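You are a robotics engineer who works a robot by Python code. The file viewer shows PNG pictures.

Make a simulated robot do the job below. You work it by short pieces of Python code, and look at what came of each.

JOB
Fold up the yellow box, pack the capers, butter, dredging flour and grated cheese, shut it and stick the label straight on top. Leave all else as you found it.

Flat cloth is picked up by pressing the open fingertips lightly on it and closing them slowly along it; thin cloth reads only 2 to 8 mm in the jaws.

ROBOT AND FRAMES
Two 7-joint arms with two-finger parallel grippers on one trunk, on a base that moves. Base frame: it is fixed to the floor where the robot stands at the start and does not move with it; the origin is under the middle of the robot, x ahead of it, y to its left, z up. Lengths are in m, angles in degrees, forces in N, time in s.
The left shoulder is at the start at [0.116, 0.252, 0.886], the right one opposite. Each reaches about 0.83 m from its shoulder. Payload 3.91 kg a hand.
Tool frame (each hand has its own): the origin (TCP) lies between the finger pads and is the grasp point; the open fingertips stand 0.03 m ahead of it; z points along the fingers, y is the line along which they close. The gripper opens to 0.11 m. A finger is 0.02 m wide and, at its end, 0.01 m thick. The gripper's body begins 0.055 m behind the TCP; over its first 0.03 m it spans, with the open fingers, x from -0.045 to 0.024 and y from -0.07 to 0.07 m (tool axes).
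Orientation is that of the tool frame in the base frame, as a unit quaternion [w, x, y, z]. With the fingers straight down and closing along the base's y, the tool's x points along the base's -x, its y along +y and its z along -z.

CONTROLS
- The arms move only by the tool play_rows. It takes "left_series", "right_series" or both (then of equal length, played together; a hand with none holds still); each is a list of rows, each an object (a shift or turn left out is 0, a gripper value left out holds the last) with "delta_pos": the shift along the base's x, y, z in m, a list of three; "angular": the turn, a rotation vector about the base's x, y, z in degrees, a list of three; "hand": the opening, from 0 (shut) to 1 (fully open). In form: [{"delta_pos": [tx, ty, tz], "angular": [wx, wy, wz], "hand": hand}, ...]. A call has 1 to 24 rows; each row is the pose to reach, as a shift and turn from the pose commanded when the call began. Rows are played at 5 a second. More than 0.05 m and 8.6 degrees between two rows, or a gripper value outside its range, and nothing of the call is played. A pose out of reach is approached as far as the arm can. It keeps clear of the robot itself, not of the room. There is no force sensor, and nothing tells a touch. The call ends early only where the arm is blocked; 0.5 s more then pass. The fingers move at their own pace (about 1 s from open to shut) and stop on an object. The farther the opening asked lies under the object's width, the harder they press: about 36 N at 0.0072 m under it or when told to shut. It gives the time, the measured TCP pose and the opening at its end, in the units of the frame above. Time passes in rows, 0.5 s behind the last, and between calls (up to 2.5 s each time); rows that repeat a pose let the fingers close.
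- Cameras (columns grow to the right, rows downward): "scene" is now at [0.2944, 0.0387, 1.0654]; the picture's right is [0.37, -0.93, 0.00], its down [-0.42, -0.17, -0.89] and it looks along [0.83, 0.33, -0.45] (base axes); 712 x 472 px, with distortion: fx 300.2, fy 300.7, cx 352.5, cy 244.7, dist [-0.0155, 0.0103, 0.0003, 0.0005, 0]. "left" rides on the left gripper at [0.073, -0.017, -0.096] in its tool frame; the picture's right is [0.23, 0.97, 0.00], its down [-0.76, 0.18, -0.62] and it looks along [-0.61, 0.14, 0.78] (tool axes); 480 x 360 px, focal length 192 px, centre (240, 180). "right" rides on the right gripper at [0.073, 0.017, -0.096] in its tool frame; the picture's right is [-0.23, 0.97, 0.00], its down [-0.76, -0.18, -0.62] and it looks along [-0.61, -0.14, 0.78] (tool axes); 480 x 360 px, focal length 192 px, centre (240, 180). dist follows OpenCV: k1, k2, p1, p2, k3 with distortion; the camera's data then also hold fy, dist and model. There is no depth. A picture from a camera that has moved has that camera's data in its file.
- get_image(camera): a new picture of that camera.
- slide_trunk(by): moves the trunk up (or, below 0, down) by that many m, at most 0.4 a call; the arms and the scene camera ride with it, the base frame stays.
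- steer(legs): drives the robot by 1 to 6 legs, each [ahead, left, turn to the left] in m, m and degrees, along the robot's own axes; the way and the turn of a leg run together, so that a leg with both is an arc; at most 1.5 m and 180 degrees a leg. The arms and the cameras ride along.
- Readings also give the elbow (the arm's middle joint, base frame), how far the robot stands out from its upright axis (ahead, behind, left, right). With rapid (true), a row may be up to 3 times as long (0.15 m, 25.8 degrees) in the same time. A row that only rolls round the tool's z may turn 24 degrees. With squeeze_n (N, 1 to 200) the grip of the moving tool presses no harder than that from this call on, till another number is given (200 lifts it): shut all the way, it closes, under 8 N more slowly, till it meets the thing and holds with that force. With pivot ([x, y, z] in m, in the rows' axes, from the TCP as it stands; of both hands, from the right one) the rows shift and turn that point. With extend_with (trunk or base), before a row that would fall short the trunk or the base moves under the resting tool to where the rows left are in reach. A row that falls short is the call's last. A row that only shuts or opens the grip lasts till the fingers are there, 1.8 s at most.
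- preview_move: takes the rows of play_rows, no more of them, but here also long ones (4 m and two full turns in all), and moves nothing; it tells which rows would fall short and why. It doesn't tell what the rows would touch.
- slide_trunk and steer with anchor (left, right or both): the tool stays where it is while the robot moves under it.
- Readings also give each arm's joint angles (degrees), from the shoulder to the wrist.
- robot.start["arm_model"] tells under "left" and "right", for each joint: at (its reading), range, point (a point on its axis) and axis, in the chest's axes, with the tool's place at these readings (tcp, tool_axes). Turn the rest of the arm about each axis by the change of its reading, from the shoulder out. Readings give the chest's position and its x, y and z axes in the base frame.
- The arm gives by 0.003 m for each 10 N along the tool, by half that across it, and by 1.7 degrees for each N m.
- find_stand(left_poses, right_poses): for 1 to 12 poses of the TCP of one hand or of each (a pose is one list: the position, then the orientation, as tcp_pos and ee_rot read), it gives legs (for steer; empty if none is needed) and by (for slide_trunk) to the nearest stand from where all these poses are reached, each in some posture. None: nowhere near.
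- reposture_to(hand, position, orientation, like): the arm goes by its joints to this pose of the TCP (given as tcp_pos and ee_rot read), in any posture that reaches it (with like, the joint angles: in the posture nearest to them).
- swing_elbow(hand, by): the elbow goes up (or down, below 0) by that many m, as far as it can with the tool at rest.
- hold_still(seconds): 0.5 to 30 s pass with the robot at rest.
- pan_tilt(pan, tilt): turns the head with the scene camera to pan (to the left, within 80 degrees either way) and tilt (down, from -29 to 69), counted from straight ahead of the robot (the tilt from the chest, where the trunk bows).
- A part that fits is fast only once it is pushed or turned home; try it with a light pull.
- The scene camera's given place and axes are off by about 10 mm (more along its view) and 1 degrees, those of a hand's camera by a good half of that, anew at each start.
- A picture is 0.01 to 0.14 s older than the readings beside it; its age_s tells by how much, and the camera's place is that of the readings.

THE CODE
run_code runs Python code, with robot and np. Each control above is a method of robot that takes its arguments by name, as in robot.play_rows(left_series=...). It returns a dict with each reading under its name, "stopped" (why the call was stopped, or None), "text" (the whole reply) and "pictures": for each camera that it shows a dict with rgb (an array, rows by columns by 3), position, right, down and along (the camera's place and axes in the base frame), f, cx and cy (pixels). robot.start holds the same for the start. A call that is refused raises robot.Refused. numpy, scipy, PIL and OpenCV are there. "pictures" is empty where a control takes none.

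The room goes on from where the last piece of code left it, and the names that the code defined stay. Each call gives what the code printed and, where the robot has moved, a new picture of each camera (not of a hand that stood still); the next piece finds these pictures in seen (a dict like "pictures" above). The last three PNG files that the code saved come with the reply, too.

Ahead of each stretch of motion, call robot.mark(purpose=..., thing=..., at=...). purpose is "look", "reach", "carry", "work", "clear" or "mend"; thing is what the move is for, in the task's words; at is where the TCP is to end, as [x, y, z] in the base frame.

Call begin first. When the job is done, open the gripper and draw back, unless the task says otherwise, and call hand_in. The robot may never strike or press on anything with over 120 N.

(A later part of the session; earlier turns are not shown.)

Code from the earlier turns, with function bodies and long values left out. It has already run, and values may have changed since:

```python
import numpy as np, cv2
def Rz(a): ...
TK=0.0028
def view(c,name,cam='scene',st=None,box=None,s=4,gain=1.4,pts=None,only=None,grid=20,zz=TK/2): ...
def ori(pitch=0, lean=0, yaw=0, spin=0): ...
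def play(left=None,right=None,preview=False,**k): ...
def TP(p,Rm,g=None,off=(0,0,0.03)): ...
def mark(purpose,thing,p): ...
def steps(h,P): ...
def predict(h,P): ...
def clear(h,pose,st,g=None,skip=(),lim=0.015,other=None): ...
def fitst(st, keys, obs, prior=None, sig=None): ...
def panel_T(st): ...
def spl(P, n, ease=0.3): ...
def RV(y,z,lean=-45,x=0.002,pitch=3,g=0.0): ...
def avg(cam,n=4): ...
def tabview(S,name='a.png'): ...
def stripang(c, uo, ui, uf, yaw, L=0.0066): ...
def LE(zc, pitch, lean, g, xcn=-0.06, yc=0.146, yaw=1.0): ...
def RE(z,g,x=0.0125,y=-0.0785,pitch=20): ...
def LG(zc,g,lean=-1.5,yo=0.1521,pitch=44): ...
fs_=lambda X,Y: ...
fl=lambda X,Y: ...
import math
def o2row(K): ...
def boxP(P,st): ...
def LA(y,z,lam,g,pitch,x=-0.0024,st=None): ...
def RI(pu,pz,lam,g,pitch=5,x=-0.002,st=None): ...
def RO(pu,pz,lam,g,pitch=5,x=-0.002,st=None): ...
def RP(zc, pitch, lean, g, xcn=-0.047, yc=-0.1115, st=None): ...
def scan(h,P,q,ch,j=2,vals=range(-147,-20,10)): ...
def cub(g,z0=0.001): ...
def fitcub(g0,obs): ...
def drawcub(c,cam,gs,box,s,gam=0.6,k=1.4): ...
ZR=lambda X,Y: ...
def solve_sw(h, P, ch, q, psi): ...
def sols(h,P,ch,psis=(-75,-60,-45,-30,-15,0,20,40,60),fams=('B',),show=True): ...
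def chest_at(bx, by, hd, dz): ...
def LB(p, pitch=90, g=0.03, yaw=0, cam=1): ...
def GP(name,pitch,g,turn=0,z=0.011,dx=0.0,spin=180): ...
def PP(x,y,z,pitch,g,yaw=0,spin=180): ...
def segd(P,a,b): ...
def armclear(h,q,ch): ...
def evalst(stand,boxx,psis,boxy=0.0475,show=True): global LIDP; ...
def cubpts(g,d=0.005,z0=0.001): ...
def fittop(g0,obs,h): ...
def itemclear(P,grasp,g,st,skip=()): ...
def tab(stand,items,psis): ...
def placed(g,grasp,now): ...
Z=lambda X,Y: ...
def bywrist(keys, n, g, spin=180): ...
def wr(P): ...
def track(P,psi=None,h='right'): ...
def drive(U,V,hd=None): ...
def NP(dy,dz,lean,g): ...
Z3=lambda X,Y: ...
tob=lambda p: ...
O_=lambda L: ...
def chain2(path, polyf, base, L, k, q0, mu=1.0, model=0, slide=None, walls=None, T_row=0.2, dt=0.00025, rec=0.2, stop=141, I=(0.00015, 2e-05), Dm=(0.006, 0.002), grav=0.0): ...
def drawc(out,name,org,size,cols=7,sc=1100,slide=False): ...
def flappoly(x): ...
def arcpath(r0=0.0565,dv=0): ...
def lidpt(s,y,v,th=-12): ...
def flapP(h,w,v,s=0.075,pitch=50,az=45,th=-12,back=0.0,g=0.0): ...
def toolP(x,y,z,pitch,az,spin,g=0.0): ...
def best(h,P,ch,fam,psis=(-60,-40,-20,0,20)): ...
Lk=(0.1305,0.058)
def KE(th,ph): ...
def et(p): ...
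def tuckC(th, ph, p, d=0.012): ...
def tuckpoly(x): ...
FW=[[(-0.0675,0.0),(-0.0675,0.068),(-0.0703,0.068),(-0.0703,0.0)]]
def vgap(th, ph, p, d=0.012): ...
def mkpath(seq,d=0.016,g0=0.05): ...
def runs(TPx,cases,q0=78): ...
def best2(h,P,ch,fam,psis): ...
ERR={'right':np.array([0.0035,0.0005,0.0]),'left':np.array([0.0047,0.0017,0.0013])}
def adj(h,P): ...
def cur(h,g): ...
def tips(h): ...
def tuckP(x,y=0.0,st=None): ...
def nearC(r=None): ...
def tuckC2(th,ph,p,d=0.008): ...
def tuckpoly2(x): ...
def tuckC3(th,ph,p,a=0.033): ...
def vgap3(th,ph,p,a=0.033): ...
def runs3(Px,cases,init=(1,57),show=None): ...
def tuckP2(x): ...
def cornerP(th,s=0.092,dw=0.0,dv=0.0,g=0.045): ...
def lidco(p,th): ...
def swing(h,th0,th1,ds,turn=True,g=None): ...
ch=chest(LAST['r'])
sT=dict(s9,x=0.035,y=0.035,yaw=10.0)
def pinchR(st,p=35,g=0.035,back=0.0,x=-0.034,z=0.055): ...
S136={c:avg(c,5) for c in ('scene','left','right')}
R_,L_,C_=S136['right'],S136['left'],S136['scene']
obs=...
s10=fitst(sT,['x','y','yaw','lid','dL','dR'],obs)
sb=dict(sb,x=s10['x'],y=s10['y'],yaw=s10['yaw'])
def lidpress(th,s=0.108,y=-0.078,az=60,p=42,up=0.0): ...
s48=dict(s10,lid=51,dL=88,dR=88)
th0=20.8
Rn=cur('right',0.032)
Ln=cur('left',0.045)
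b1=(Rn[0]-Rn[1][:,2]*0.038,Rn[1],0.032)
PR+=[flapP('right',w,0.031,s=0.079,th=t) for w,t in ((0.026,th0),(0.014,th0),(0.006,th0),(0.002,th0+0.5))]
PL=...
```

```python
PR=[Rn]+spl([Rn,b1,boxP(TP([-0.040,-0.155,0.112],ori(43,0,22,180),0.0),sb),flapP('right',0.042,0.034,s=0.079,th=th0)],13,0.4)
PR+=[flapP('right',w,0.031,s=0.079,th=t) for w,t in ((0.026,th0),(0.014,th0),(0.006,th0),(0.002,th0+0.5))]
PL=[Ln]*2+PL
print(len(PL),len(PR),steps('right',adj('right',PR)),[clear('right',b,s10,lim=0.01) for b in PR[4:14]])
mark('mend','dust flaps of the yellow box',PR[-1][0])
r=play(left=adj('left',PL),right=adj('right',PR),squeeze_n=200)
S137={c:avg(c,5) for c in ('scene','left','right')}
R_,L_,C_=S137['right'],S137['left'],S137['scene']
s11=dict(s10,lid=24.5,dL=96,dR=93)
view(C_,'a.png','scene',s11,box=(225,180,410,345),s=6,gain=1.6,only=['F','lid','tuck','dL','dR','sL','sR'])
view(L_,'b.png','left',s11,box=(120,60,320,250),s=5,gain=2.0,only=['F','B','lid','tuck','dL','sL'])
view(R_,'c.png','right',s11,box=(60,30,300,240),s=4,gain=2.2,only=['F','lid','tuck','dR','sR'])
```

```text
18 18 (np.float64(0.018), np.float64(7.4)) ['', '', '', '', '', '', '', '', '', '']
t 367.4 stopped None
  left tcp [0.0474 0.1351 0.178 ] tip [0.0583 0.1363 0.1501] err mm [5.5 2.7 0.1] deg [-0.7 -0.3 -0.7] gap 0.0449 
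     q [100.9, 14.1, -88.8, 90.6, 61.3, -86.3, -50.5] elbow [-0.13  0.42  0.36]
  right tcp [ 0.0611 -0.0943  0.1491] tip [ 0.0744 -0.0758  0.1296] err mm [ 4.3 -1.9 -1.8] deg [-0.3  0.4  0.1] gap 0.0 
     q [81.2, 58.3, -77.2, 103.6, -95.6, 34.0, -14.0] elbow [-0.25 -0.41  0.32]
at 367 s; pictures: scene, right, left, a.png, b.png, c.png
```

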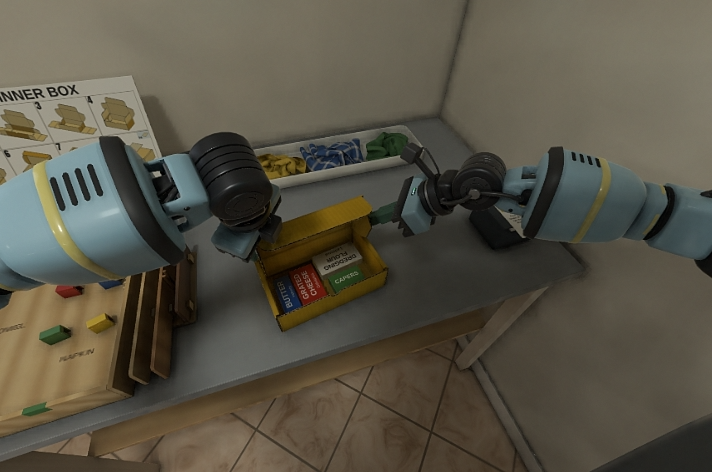

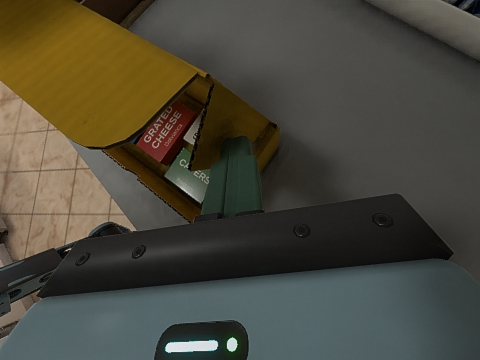

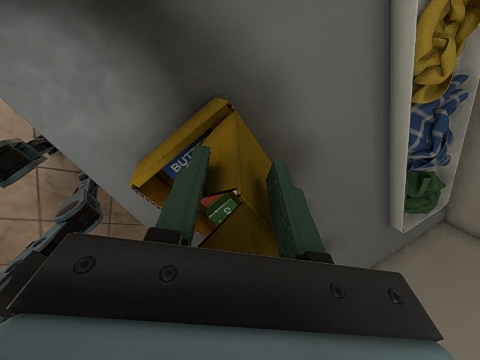

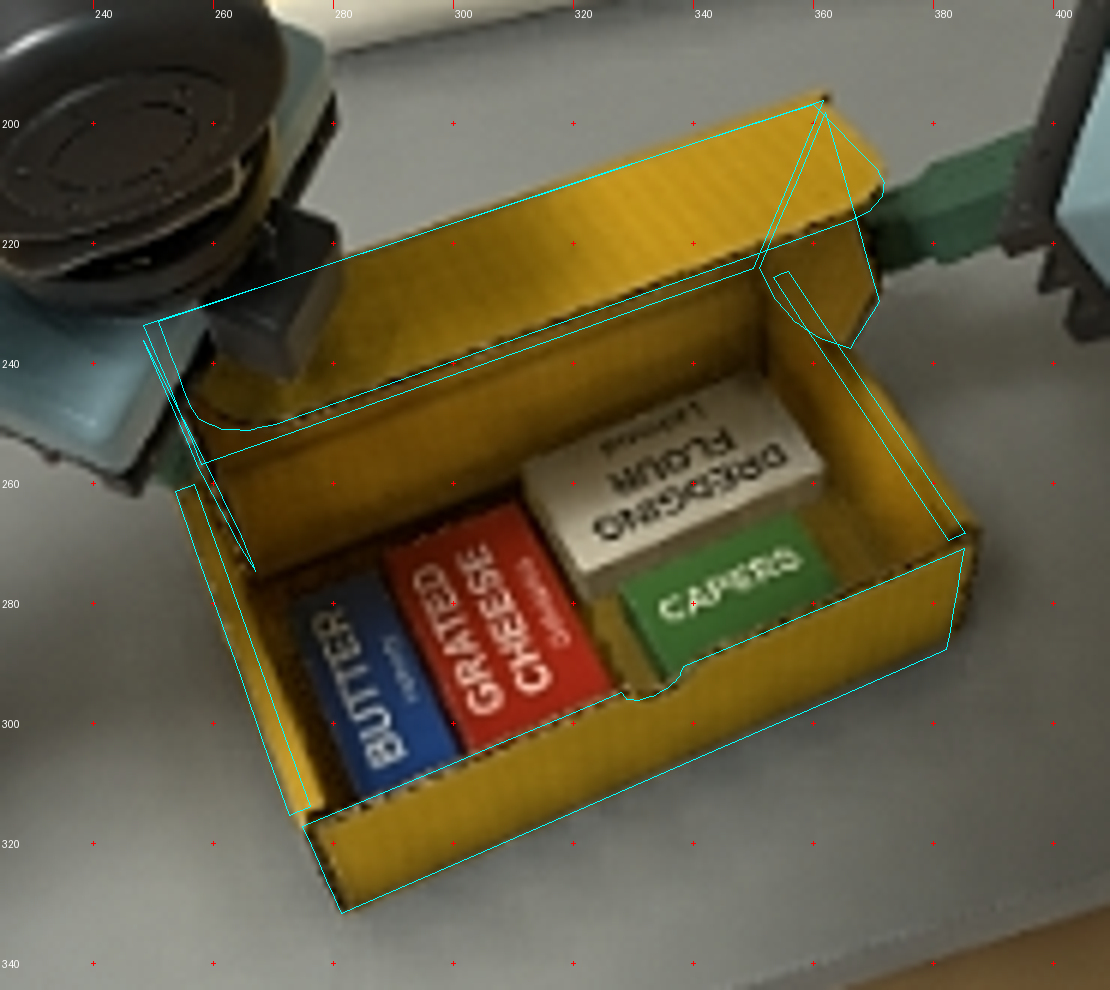

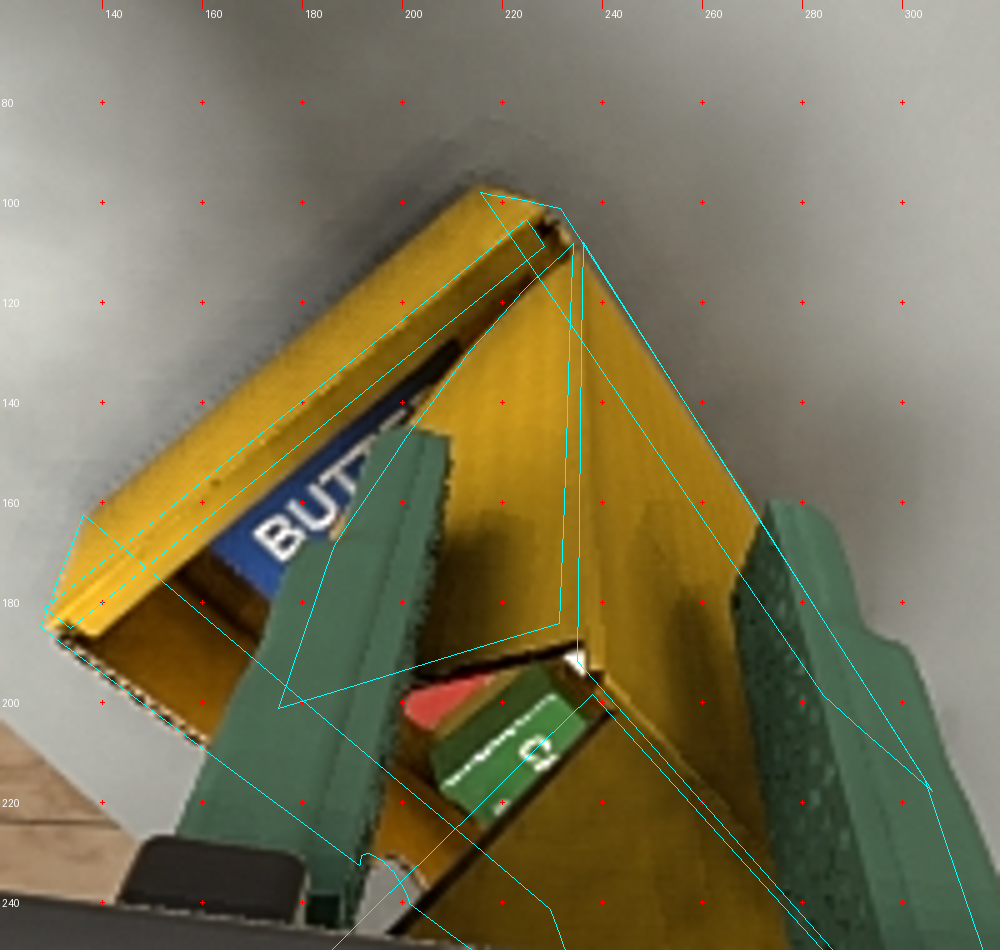

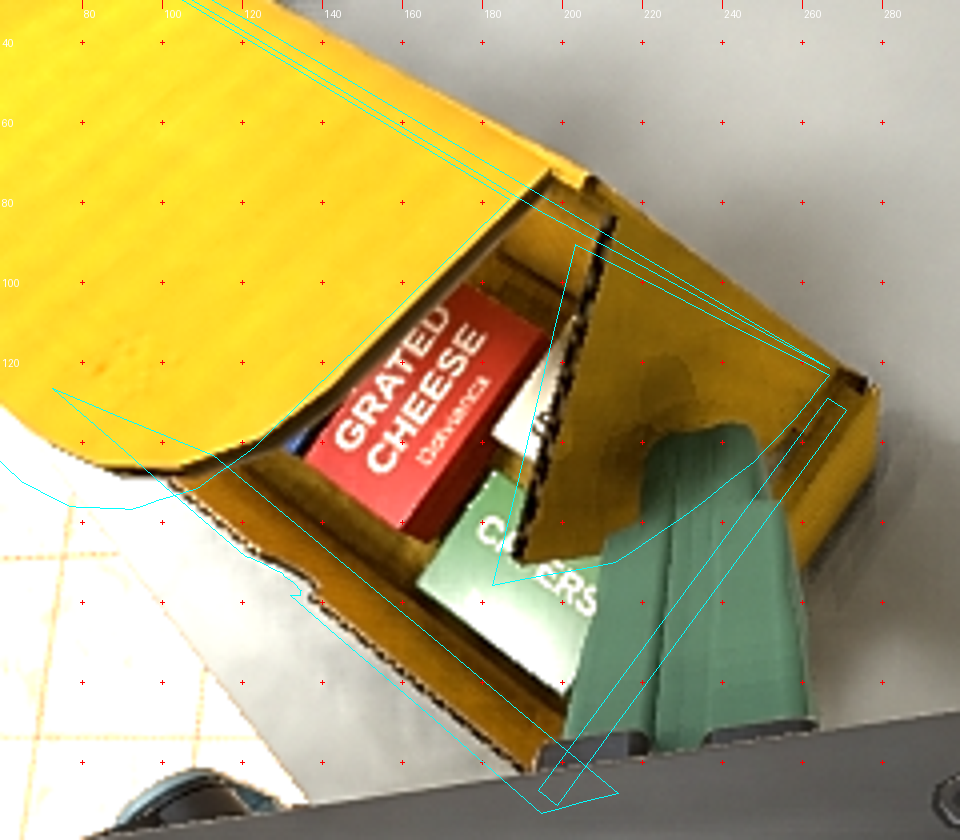

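```python
sb=dict(sb,x=0.0375,y=0.0345,yaw=9.4);s11=dict(s11,x=0.0375,y=0.0345,yaw=9.4)
ERR['left']=np.array([0.0055,0.0027,0.0003]);ERR['right']=np.array([0.0043,-0.0019,-0.0018])
yb=Rz(sb['yaw'])@[0,1,0.]
TH=[(21,0.0015),(23.5,0.003),(27.5,0.005),(32.5,0.0065),(38,0.0075),(43.5,0.008),(48,0.0085),(50,0.0085)]
PL=[swing('left',20,t,d,True,0.045) for t,d in TH];PR=[swing('right',20,t,d*0.6,False,0.0) for t,d in TH]
PL=[(x[0]-yb*0.0018,x[1],x[2]) for x in PL];PR=[(x[0]+yb*0.001,x[1],x[2]) for x in PR]
print(tob(PL[-1][0]+PL[-1][1][:,2]*.03),clear('left',PL[-1],dict(s11,lid=53),lim=0.015),tob(PR[-1][0]+PR[-1][1][:,2]*.03),clear('right',PR[-1],dict(s11,lid=53),lim=0.015))
print(steps('left',adj('left',PL)),steps('right',adj('right',PR)));predict('left',PL)
pv=play(left=adj('left',PL),right=adj('right',PR),preview=True)
if 'every row' in pv['text']:
    mark('work','lid and dust flaps of the yellow box',PL[-1][0])
    r=play(left=adj('left',PL),right=adj('right',PR))
    S138={c:avg(c,5) for c in ('scene','left','right')}
    R_,L_,C_=S138['right'],S138['left'],S138['scene']
    s12=dict(s11,B=88,lid=52)
    view(C_,'a.png','scene',s12,box=(225,190,420,345),s=5.5,gain=1.6,only=['F','lid','tuck','dR','sL','sR'])
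    view(L_,'b.png','left',s12,box=(110,60,320,250),s=4.5,gain=2.0,only=['B','lid','tuck','dL','sL'])
    view(R_,'c.png','right',s12,box=(30,30,310,250),s=4,gain=2.2,only=['F','lid','tuck','dR','sR'])
```

```text
[0.007  0.0958 0.1168] lid:f+:1 tuck:f-car:-1 dL:f-:1 [-0.0014 -0.1138  0.0921] sR:f-tip:14 dR:f-tip:-1
(np.float64(0.011), np.float64(5.5)) (np.float64(0.008), np.float64(0.0))
left err 0.0 margin [ 67.  34.  41.  37. 103.  21. 123.] step 7.0 end [  98.   11. -106.  107.   26.  -94.  -24.] elbow end [-0.13  0.4   0.34] y range 0.4 0.41
every row is in reach
t 370.0 stopped None
  left tcp [0.0044 0.1256 0.1378] tip [0.0276 0.1288 0.119 ] err mm [4.3 1.9 2.5] deg [-0.5  0.  -1. ] gap 0.0448 
     q [97.4, 11.9, -105.0, 107.6, 24.8, -93.6, -25.0] elbow [-0.13  0.4   0.33]
  right tcp [ 0.0411 -0.095   0.1115] tip [ 0.0547 -0.0765  0.0922] err mm [ 4.3 -0.3 -1.6] deg [-0.1 -0.1 -0. ] gap 0.0 
     q [77.8, 59.6, -80.5, 105.2, -99.9, 27.9, -12.7] elbow [-0.27 -0.41  0.31]
at 370 s; pictures: scene, right, left, a.png, b.png, c.png
```

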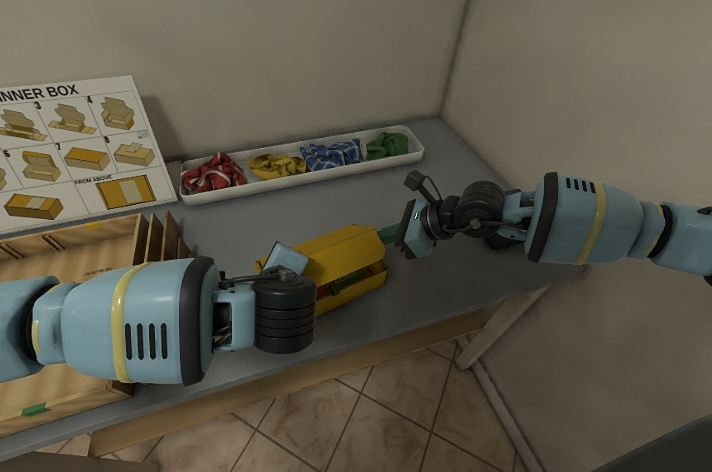

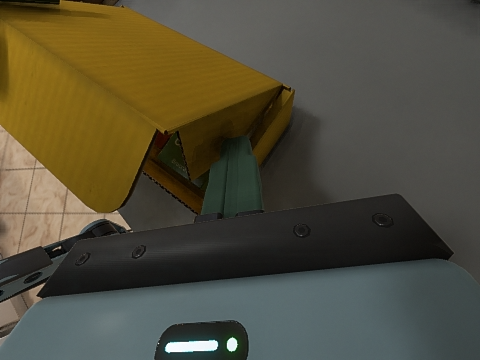

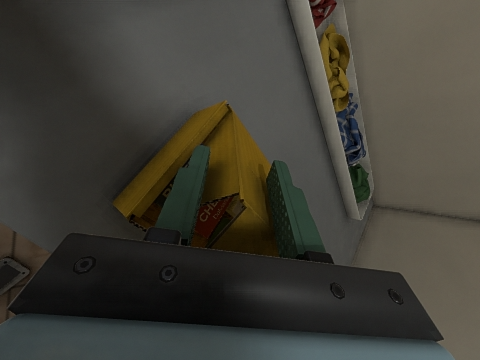

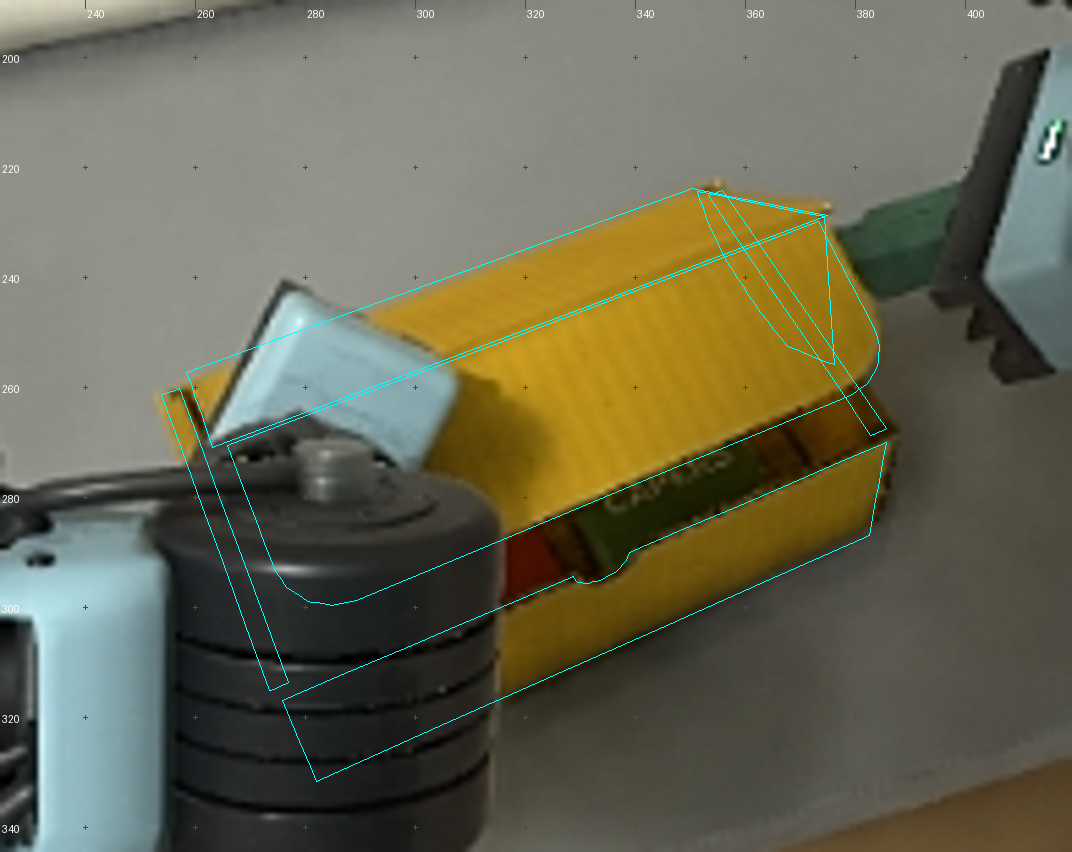

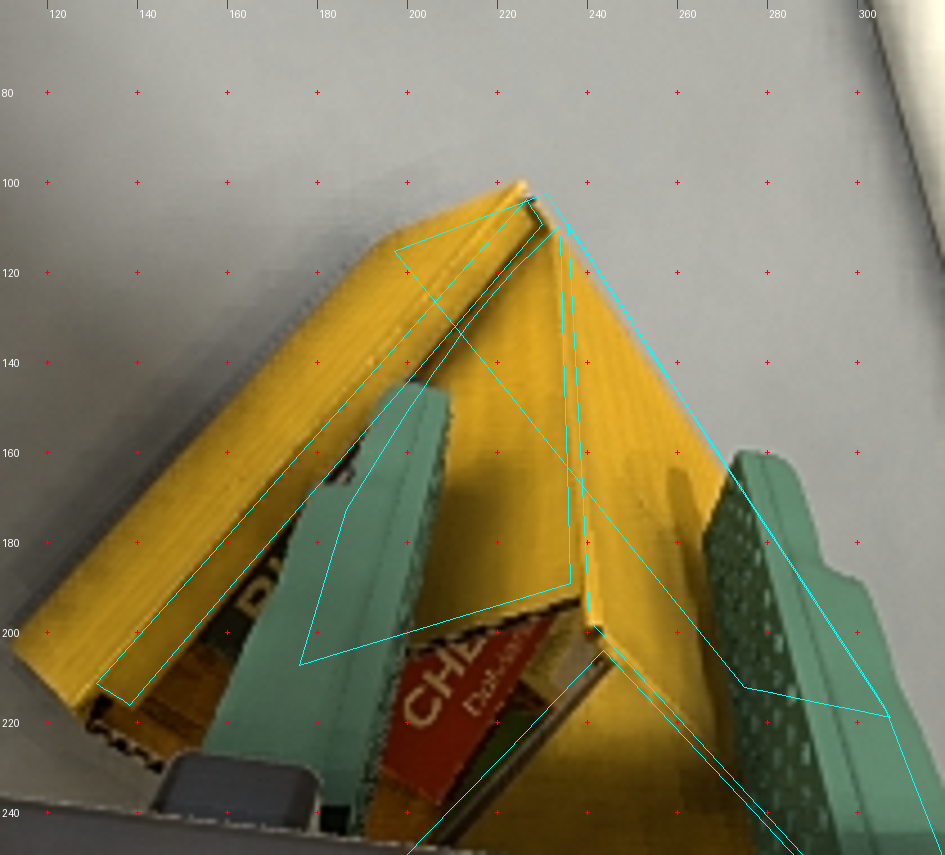

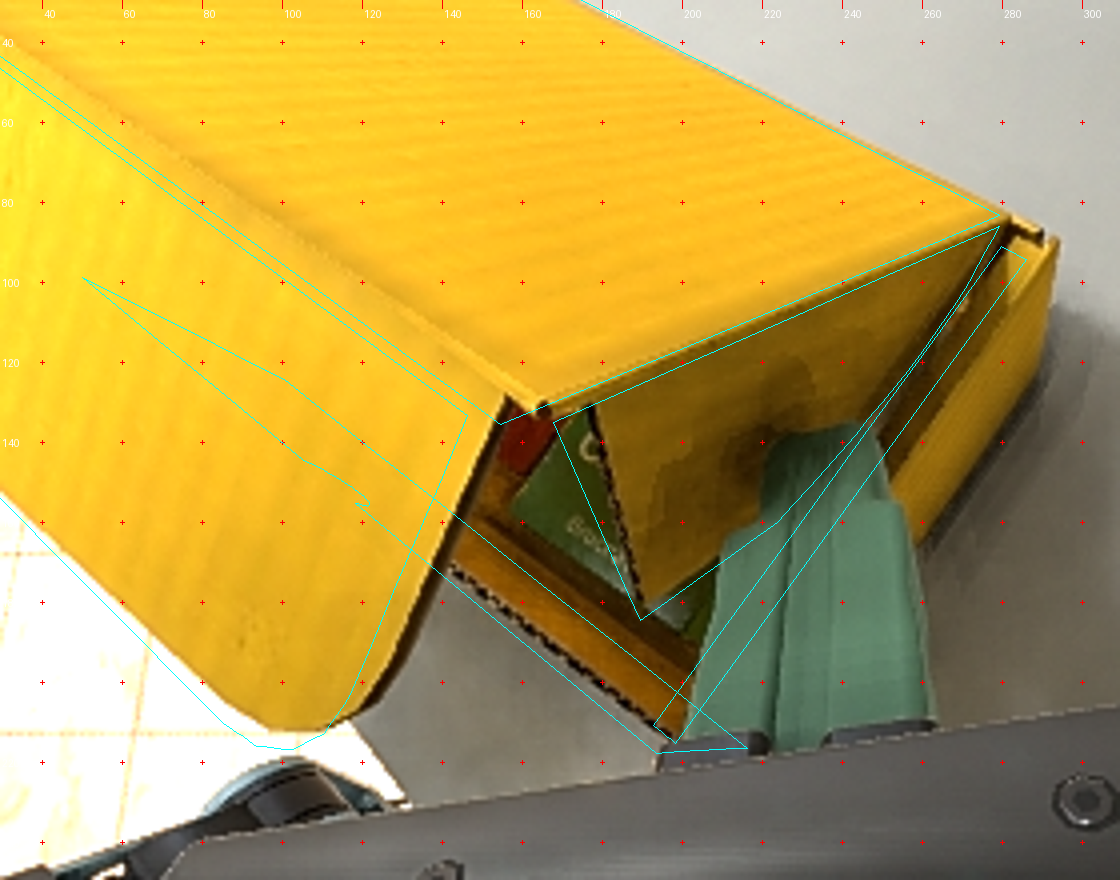

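```python
obs=[(C_,'scene','lid',(0.264,-0.104),(375,227.3)),(C_,'scene','F',(-0.1223,0),(333.7,295.7)),(C_,'scene','F',(-0.1328,-0.1124),(386,268.7)),(C_,'scene','B',(0.1335,0.1124),(255.3,259.7)),(L_,'left','B',(0.1335,0.1124),(228,103.3)),(L_,'left','F',(-0.1328,0.1124),(130,221)),(L_,'left','dL',(0.258,0.104),(238.5,193)),(L_,'left','base',(0.0675,0.115,0),(195,111)),(R_,'right','lid',(0.264,-0.104),(164.5,132)),(R_,'right','dR',(0.237,-0.1605),(191.5,180.5)),(R_,'right','B',(0.1335,-0.1124),(289,88.5)),(R_,'right','tuck',(0.322,-0.082),(85,204))]
s12=fitst(s12,['x','y','yaw','lid','B','tuck'],obs);sb=dict(sb,x=s12['x'],y=s12['y'],yaw=s12['yaw'])
TT=panel_T(s12);hg=tob(TT['lid'][0]@[0.1335,0,TK]+TT['lid'][1]);kk=tob(TT['lid'][0]@[0.264,0,TK]+TT['lid'][1]);print('hinge',hg,'crease',kk,'theta',s12['lid']+s12['B']-90)
HG=np.array([hg[0],0,hg[2]]);th1=s12['lid']+s12['B']-90
ERR['right']=np.array([0.0043,-0.0006,-0.0015])
Rn=cur('right',0.0)
RP=lambda up,y=-0.078:lidpress(th1,s=0.104,y=y,az=62,p=45,up=up)
PR=spl([Rn,boxP(TP([-0.004,-0.134,0.108],ori(49,0,47,180),0.0),sb),boxP(TP([0.0,-0.130,0.155],ori(47,0,54,180),0.0),sb),RP(0.018,-0.092),RP(0.005,-0.079),RP(-0.001)],11,0.6)
for b in PR: print(tob(b[0]+b[1][:,2]*.03),clear('right',b,dict(s12,dR=88),lim=0.012,other=cur('left',0.045)))
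print(steps('right',adj('right',PR)));predict('right',PR)
```

```text
{'x': 0.0391, 'y': 0.0339, 'yaw': 10.5, 'lid': 51.1, 'B': 88.4, 'tuck': 56.3} [-0.4, -0.6, 1.0, -1.9, -0.4, -0.5, -1.0, -0.4, 1.9, -0.6, 1.0, -0.5, -0.1, -1.6, -1.5, 3.9, -3.7, -2.5, 1.7, 1.7, 0.1, -3.7, 0.8, 4.8]
hinge [ 0.0693 -0.      0.0688] crease [-0.0299 -0.      0.1536] theta 49.484453130112314
[-0.0048 -0.1196  0.0955] dR:f-tip:2
[-0.0047 -0.1297  0.1012] dR:f-tip:11
[-0.0037 -0.134   0.11  ] 
[-0.0024 -0.1334  0.1262] 
[-0.0013 -0.1319  0.1454] 
[ 0.0003 -0.1294  0.1556] 
[ 0.0048 -0.1155  0.1588] 
[ 0.0096 -0.0977  0.1604] 
[ 0.0096 -0.0863  0.1585] 
[ 0.0031 -0.0792  0.1513] lid:f-tip:5 tuck:f-:9
[-0.0015 -0.078   0.1461] lid:f-tip:-1 tuck:f-:3 dR:f-:11
(np.float64(0.02), np.float64(4.2))
right err 0.0 margin [ 85.  75.  67.  40.  69.  63. 132.] step 6.0 end [ 83.  53. -73.  99. -81.  50. -36.] elbow end [-0.23 -0.39  0.32] y range -0.42 -0.39
at 370 s; pictures: none, as the robot has not moved
```

```python
mark('work','lid of the yellow box',PR[-1][0])
r=play(right=adj('right',PR))
S139={c:avg(c,5) for c in ('scene','left','right')}
R_,L_,C_=S139['right'],S139['left'],S139['scene']
s12=dict(s12,dR=88)
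view(C_,'a.png','scene',s12,box=(225,180,420,335),s=5.5,gain=1.6,only=['F','lid','tuck','sL','sR'])
view(L_,'b.png','left',s12,box=(110,60,320,250),s=4.5,gain=2.0,only=['B','lid','tuck','dL','sL'])
view(R_,'c.png','right',s12,box=(60,30,380,260),s=3.5,gain=1.8,only=['F','lid','tuck','dR','sR'])
```

```text
t 372.7 stopped None
  left tcp [0.0044 0.1267 0.1376] tip [0.0276 0.1299 0.1188] err mm [4.2 3.  2.3] deg [-0.4 -0.  -1.1] gap 0.0451 
     q [97.6, 11.9, -104.9, 107.7, 24.9, -93.7, -25.1] elbow [-0.13  0.41  0.33]
  right tcp [ 0.0459 -0.0622  0.1696] tip [ 0.0522 -0.042   0.1484] err mm [4.7 0.4 0.8] deg [0.  0.  0.1] gap 0.0 
     q [87.1, 53.5, -77.7, 99.4, -78.7, 47.6, -36.6] elbow [-0.22 -0.39  0.33]
at 373 s; pictures: scene, right, a.png, b.png, c.png
```

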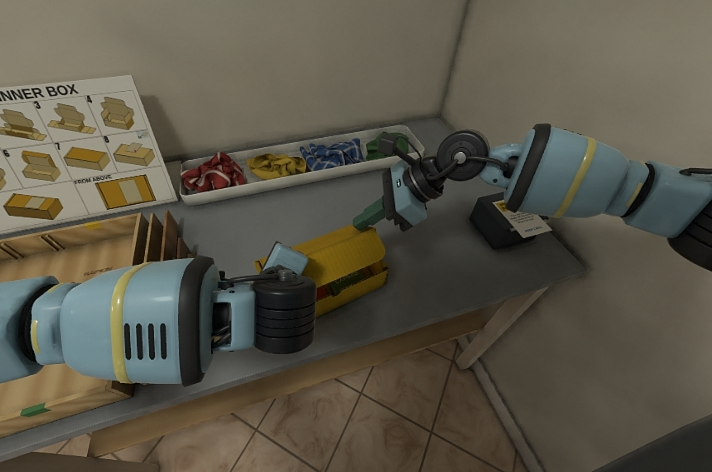

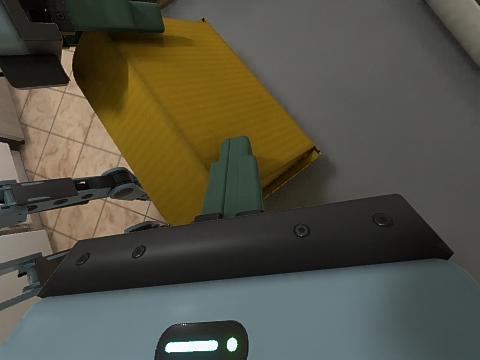

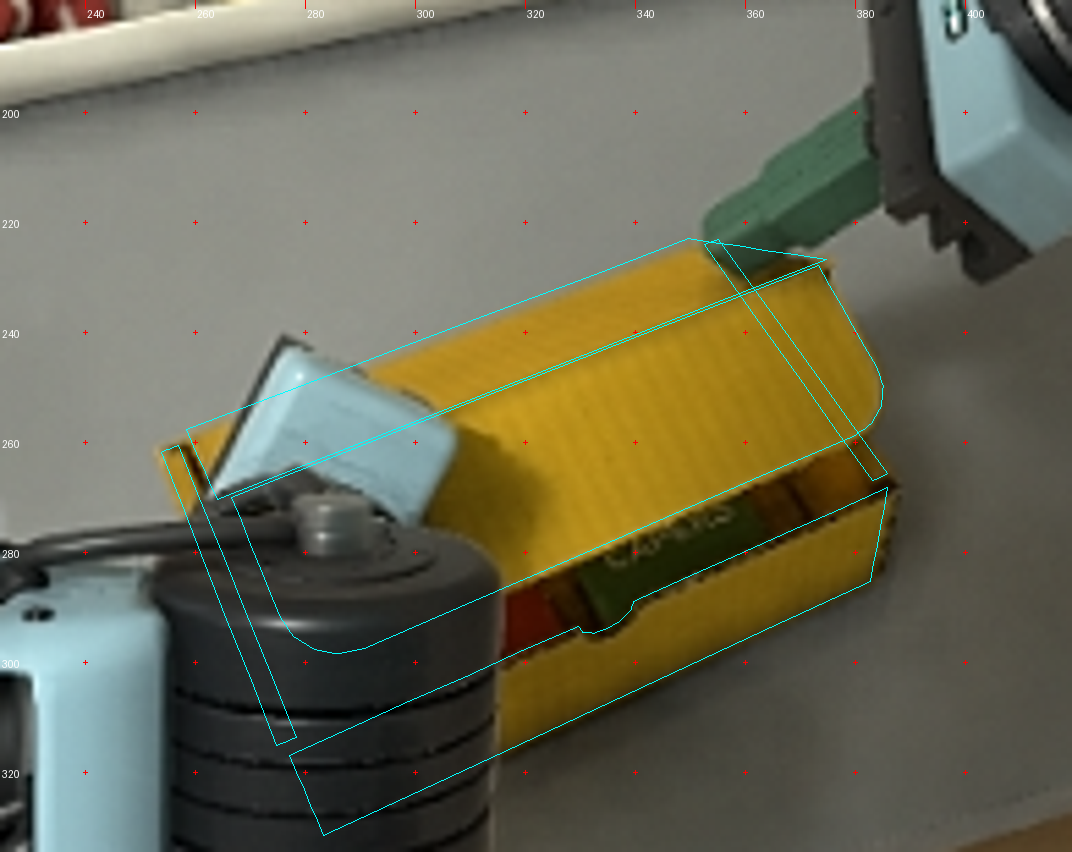

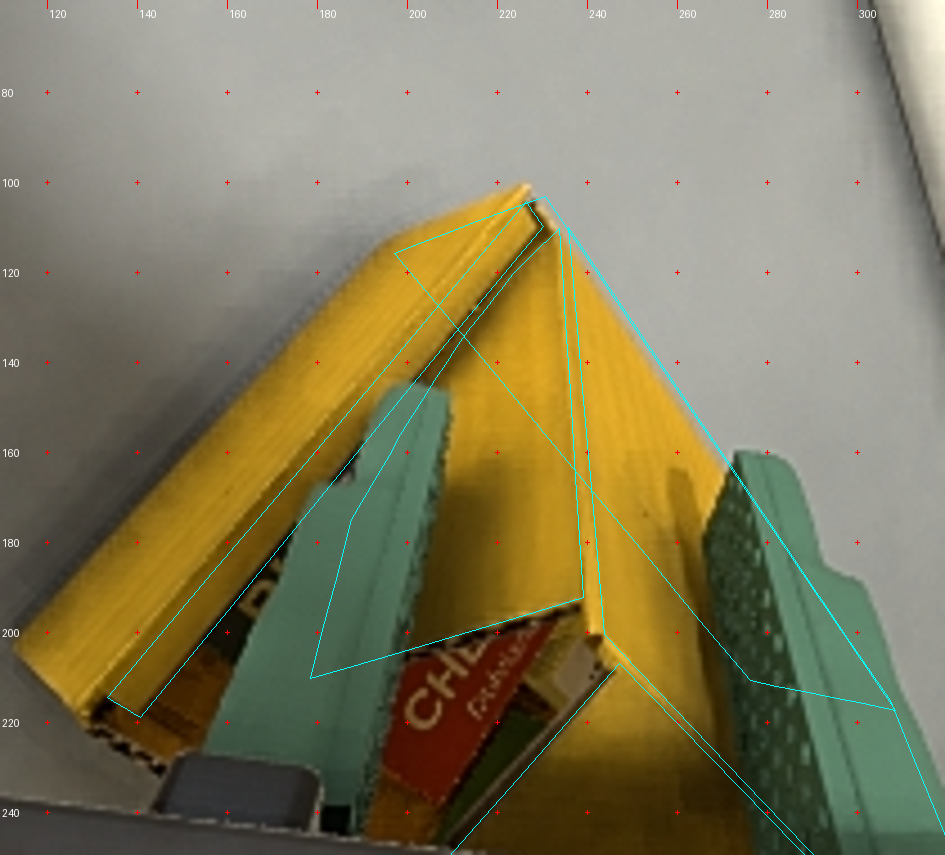

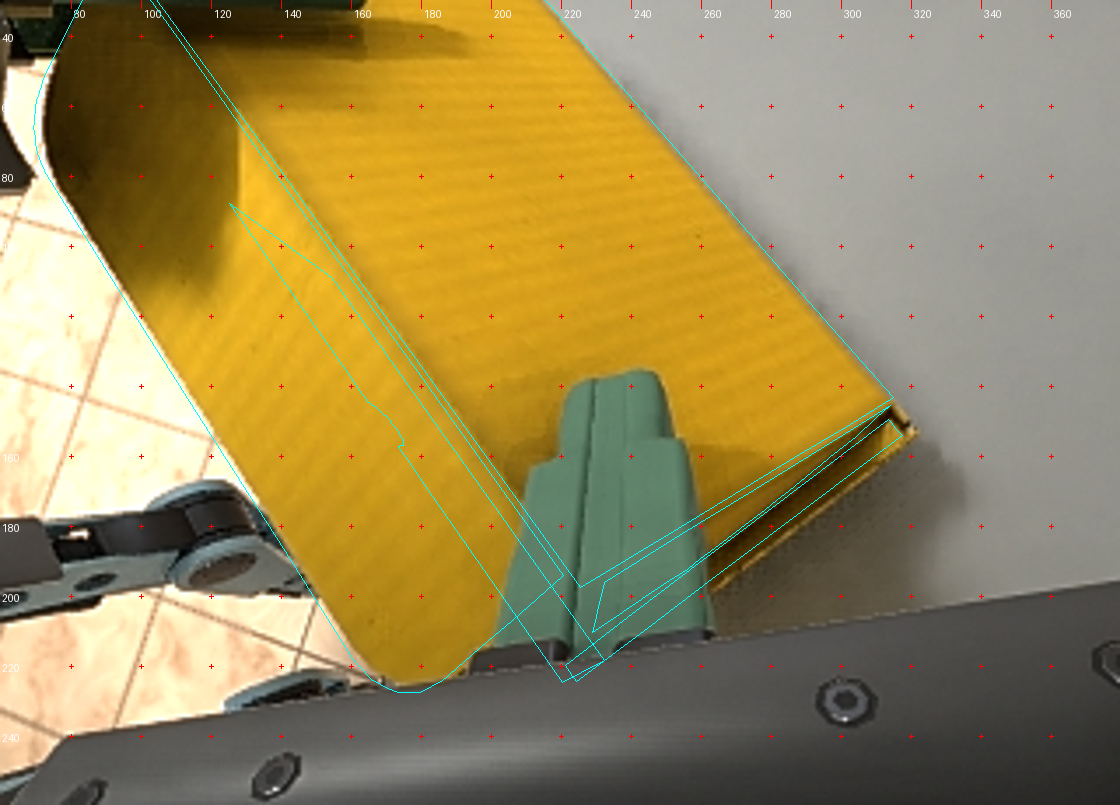

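```python
ERR['left']=np.array([0.0045,0.0025,0.002])
Ln=cur('left',0.045);a=np.radians(49.5);Rb=Rz(sb['yaw']);u_=Rb@[-np.sin(a),0,np.cos(a)];n_=Rb@[-np.cos(a),0,-np.sin(a)];y_=Rb@[0,1,0.]
tipn=Ln[0]+Ln[1][:,2]*.03
k1=TP(tipn+y_*0.010-n_*0.009+u_*0.004,Rb@ori(48,0,0,135),0.045)
k2=TP(tipn+y_*0.017-n_*0.024+u_*0.035,Rb@ori(41,0,0,132),0.045)
k3=boxP(TP([-0.026,0.112,0.183],ori(32,0,0,123),0.045),sb)
PL=spl([Ln,k1,k2,k3],8,0.5)
for x in PL: print(tob(x[0]+x[1][:,2]*.03),'|',clear('left',x,dict(s12,dL=88),lim=0.012,other=cur('right',0.0)),'|',clear('left',x,dict(s12,lid=46,dL=88),lim=0.012))
print(steps('left',adj('left',PL)))
mark('clear','lid of the yellow box',PL[-1][0])
r=play(left=adj('left',PL))
S140={c:avg(c,5) for c in ('scene','left','right')}
R_,L_,C_=S140['right'],S140['left'],S140['scene']
s13=dict(s12,dL=88,lid=50)
view(C_,'a.png','scene',s13,box=(225,180,420,345),s=5.5,gain=1.6,only=['F','lid','tuck','sL','sR'])
view(L_,'b.png','left',s13,box=(110,60,320,250),s=4.5,gain=2.0,only=['F','B','lid','tuck','dL','sL'])
view(R_,'c.png','right',s13,box=(60,0,380,260),s=3.5,gain=1.8,only=['lid','tuck','dR','sR'])
```

```text
[0.0085 0.1022 0.1228] | lid:f+:7 tuck:rail:2 dL:f-:4 | lid:f+:-3 tuck:f+:-3 dL:f-:3
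[0.0091 0.107  0.1297] | tuck:rail:10 dL:f-:8 | lid:f+:3 tuck:rail:3 dL:f-:8
[0.006 0.11  0.14 ] | dL:f-:11 | lid:f+:10 tuck:f+:11 dL:f-:10
[-0.      0.1124  0.1519] |  | 
[-0.0067  0.1137  0.1626] |  | 
[-0.0138  0.1137  0.1714] |  | 
[-0.0207  0.113   0.1784] |  | 
[-0.026  0.112  0.183] |  | 
(np.float64(0.014), np.float64(4.2))
t 374.7 stopped None
  left tcp [-0.0216  0.1361  0.2091] tip [-0.0058  0.1385  0.1837] err mm [5.5 2.2 2.7] deg [-0.8 -0.4 -0.7] gap 0.0448 
     q [99.7, 16.3, -86.9, 112.0, 49.9, -99.5, -23.1] elbow [-0.13  0.43  0.35]
  right tcp [ 0.0457 -0.0622  0.1691] tip [ 0.052  -0.042   0.1479] err mm [4.4 0.4 0.3] deg [0.1 0.  0. ] gap 0.0 
     q [87.0, 53.4, -77.7, 99.4, -78.6, 47.6, -36.6] elbow [-0.22 -0.39  0.33]
at 375 s; pictures: scene, left, a.png, b.png, c.png
```

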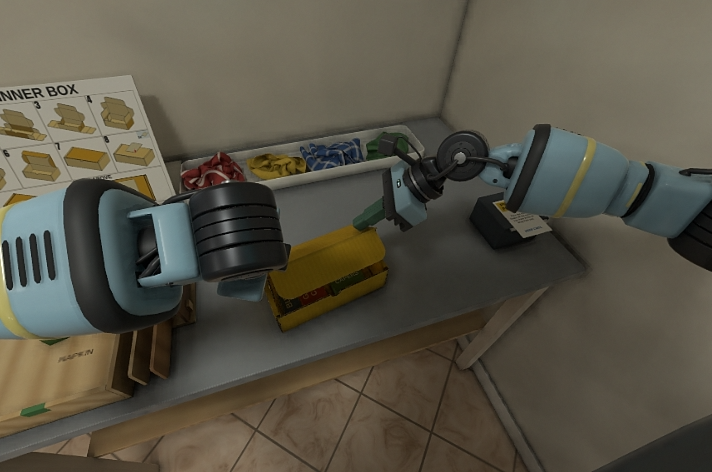

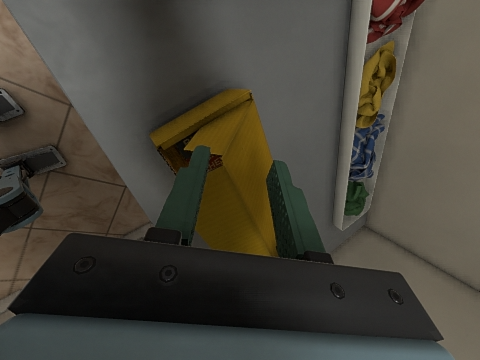

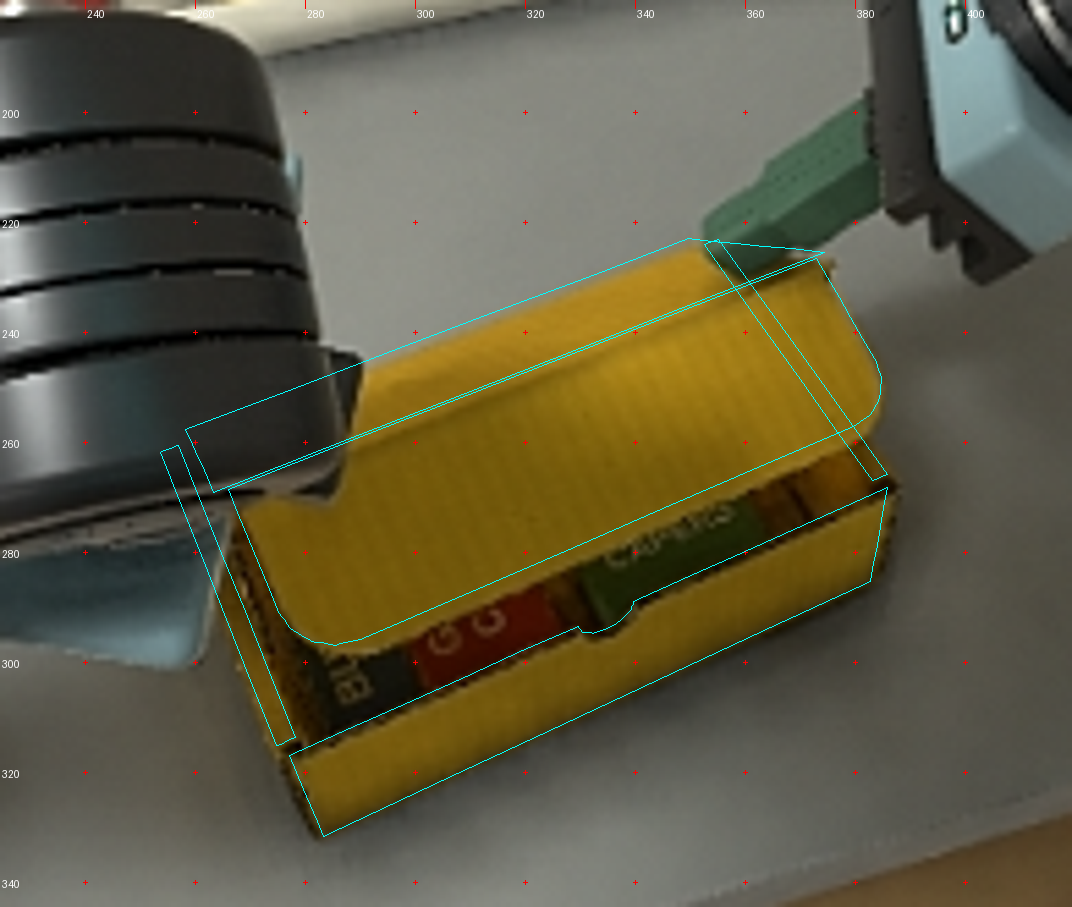

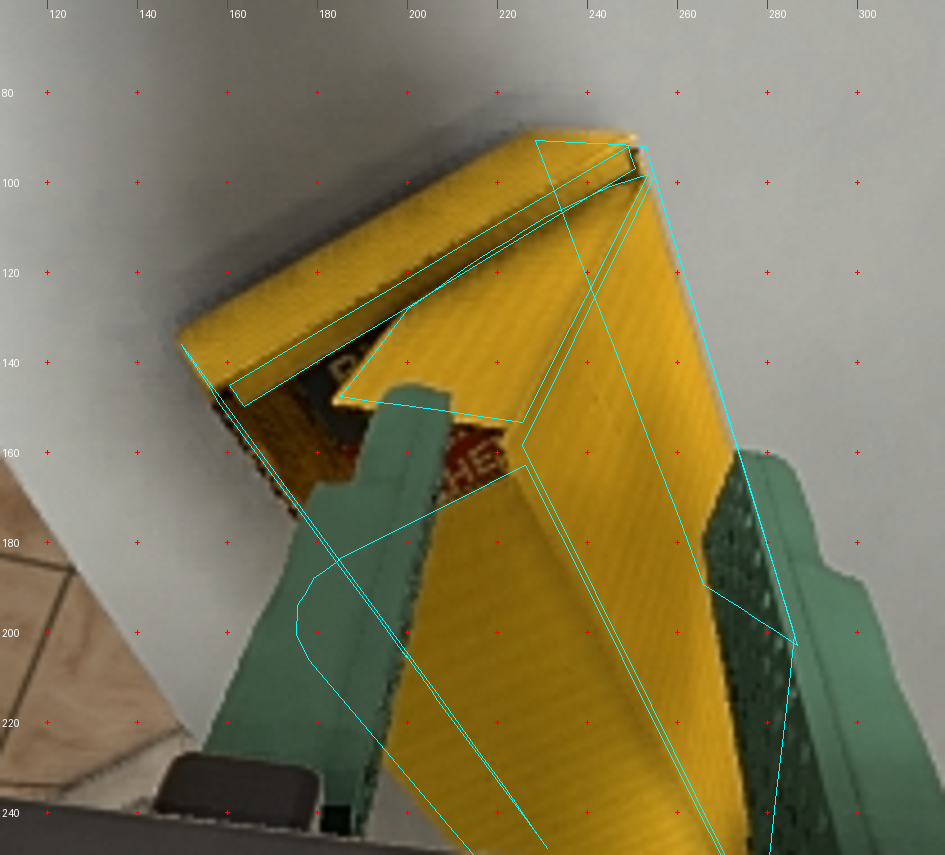

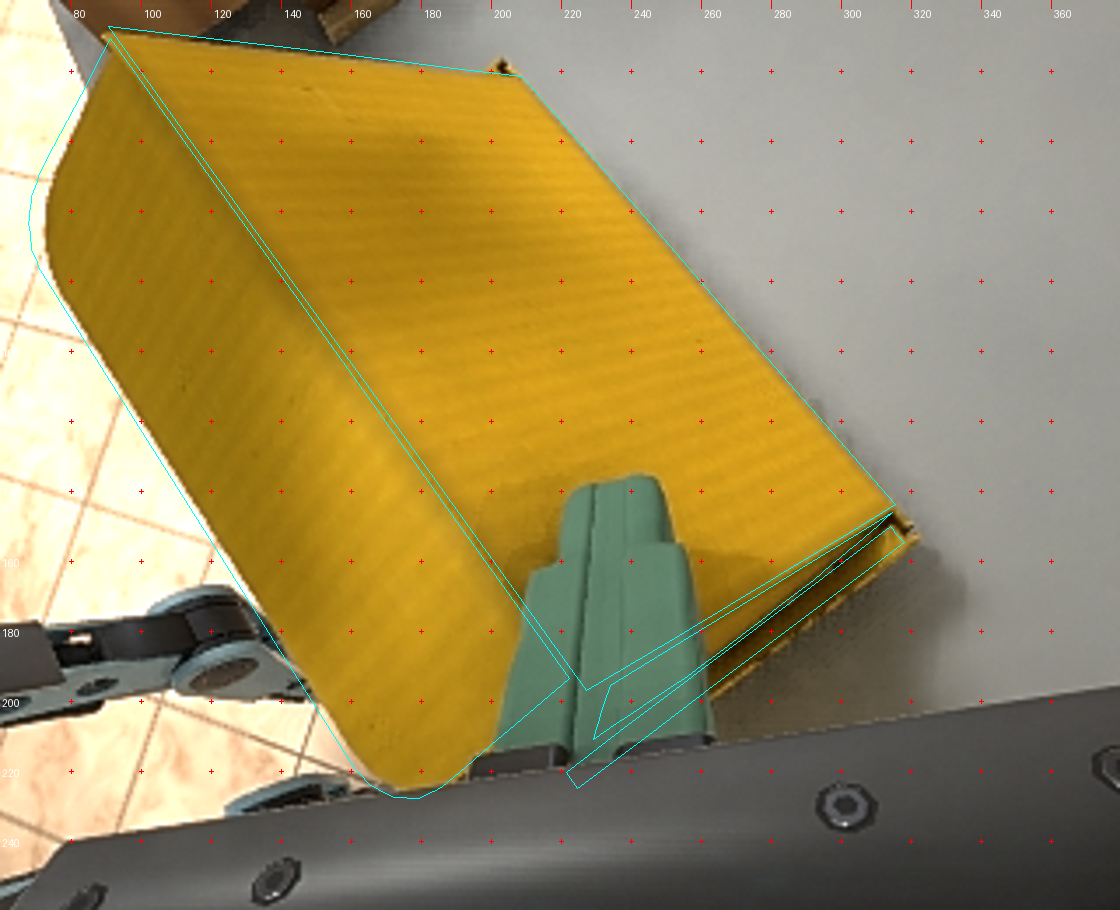

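```python
OFF=np.array([-0.0017,0.0008,0,0]);G0=0.048;A0=0.036
seqE=[(50,59,22),(50.5,70,24),(51.5,82,26),(53,94,28),(55,102,29),(57,105,30),(59,106,31)]
seqF=[(62,106,32),(65,106,34),(68,105.5,36),(70,105,37)]
def farclear(th,ph,p,g):
    C=tuckC3(th,ph,p,A0);e,t=et(p);K,_,_=KE(th,ph);b=math.radians(th);n=np.array([math.cos(b),math.sin(b)]);F=C-t*g
    return round((F-K)@n-0.003,4),round((F-K)@[math.sin(b),-math.cos(b)],4)
for s in seqE+seqF:
    K,u,n=KE(*s[:2]);print(s,tuckC3(*s,A0).round(4),'far',farclear(*s,G0),'tuck tip',(K+u*0.058+OFF[:2]).round(4))
X=np.array([np.r_[tuckC3(th,ph,p,A0),p,G0] for th,ph,p in seqE+seqF]);Xs=np.vstack([X[0]+[0,0.012,0,0],X])
def runs4(Px,cases):
    for dx,dz,mu,fr in cases:
        ext=(lambda q,v:10*max(0,math.radians(139.8)-q[0])-0.12*fr*math.tanh(v[0]/0.02))
        out=chain3(Px+[dx,dz,0,0],tuckpoly2,(0.071,0.068),Lk,(0.12,0.12),math.radians(75),mu=mu,walls=FW,init=([math.radians(139.8),math.radians(59)],[math.radians(65),math.radians(107)]),ext=ext)
        A=np.array([[np.degrees(o[1][0])-90,np.degrees(o[1][1])] for o in out]);Fm=np.array([np.sum(o[4][:2],axis=0) for o in out])
        print(dx,dz,mu,fr,'|',' '.join(f'{a:.0f}/{b:.0f}' for a,b in A[1:-2]),'a %.3f'%np.linalg.norm(np.array(out[-1][3][0][0])-out[-1][2][1]),'Fx %.1f Fz %.1f'%(Fm[:,0].max(),Fm[Fm[:,0].argmax(),1]),'far',np.round(out[-1][4][1],1))
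runs4(Xs,[(0,0,0.25,0.05),(0,0,0.5,0.1),(0,0,1.0,0.1),(0.003,0,0.6,0.1),(-0.003,0,0.6,0.1),(0,0.003,0.6,0.1),(0,-0.003,0.6,0.1)])
```

```text
(50, 59, 22) [-0.0641  0.1433] far (np.float64(0.0102), np.float64(0.0011)) tuck tip [-0.0855  0.1338]
(50.5, 70, 24) [-0.0622  0.1353] far (np.float64(0.0072), np.float64(0.0063)) tuck tip [-0.0814  0.1224]
(51.5, 82, 26) [-0.0593  0.1266] far (np.float64(0.0051), np.float64(0.0127)) tuck tip [-0.0749  0.1101]
(53, 94, 28) [-0.0553  0.118 ] far (np.float64(0.0044), np.float64(0.0198)) tuck tip [-0.0665  0.0987]
(55, 102, 29) [-0.0527  0.1109] far (np.float64(0.0043), np.float64(0.0256)) tuck tip [-0.0603  0.0903]
(57, 105, 30) [-0.0524  0.1058] far (np.float64(0.0042), np.float64(0.0282)) tuck tip [-0.0581  0.0847]
(59, 106, 31) [-0.0531  0.1012] far (np.float64(0.0039), np.float64(0.0296)) tuck tip [-0.0576  0.08  ]
(62, 106, 32) [-0.0546  0.0947] far (np.float64(0.0031), np.float64(0.031)) tuck tip [-0.058   0.0733]
(65, 106, 34) [-0.0559  0.0881] far (np.float64(0.0027), np.float64(0.0318)) tuck tip [-0.058   0.0667]
(68, 105.5, 36) [-0.0571  0.0815] far (np.float64(0.0022), np.float64(0.0322)) tuck tip [-0.0583  0.0601]
(70, 105, 37) [-0.0578  0.077 ] far (np.float64(0.0017), np.float64(0.0326)) tuck tip [-0.0584  0.0557]
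0 0 0.25 0.05 | 50/60 50/71 51/82 53/94 55/102 57/105 59/106 62/106 65/106 68/105 70/105 a 0.037 Fx 2.5 Fz -0.8 far [0. 0.]
0 0 0.5 0.1 | 50/60 50/71 51/82 53/94 55/102 57/105 59/106 62/106 65/106 68/105 70/105 a 0.037 Fx 2.5 Fz -0.8 far [0. 0.]
0 0 1.0 0.1 | 50/60 50/71 51/82 53/94 55/102 57/105 59/106 62/106 65/106 68/105 70/105 a 0.037 Fx 2.5 Fz -0.8 far [0. 0.]
0.003 0 0.6 0.1 | 50/62 50/73 51/85 53/98 55/106 57/109 59/110 63/111 66/111 69/110 71/110 a 0.034 Fx 2.9 Fz -0.9 far [0. 0.]
-0.003 0 0.6 0.1 | 49/59 50/69 51/80 52/91 54/98 56/101 58/102 61/101 64/101 67/101 69/100 a 0.038 Fx 3.1 Fz -1.9 far [ 0.5 -2.7]
0 0.003 0.6 0.1 | 49/59 50/67 51/80 52/92 54/100 56/103 58/104 61/105 64/105 67/105 69/104 a 0.036 Fx 2.5 Fz -0.8 far [0. 0.]
0 -0.003 0.6 0.1 | 50/64 50/74 52/85 53/96 56/103 58/106 60/107 63/107 66/106 69/106 71/105 a 0.038 Fx 2.5 Fz -0.9 far [-0.  -0.1]
at 375 s; pictures: none, as the robot has not moved
```

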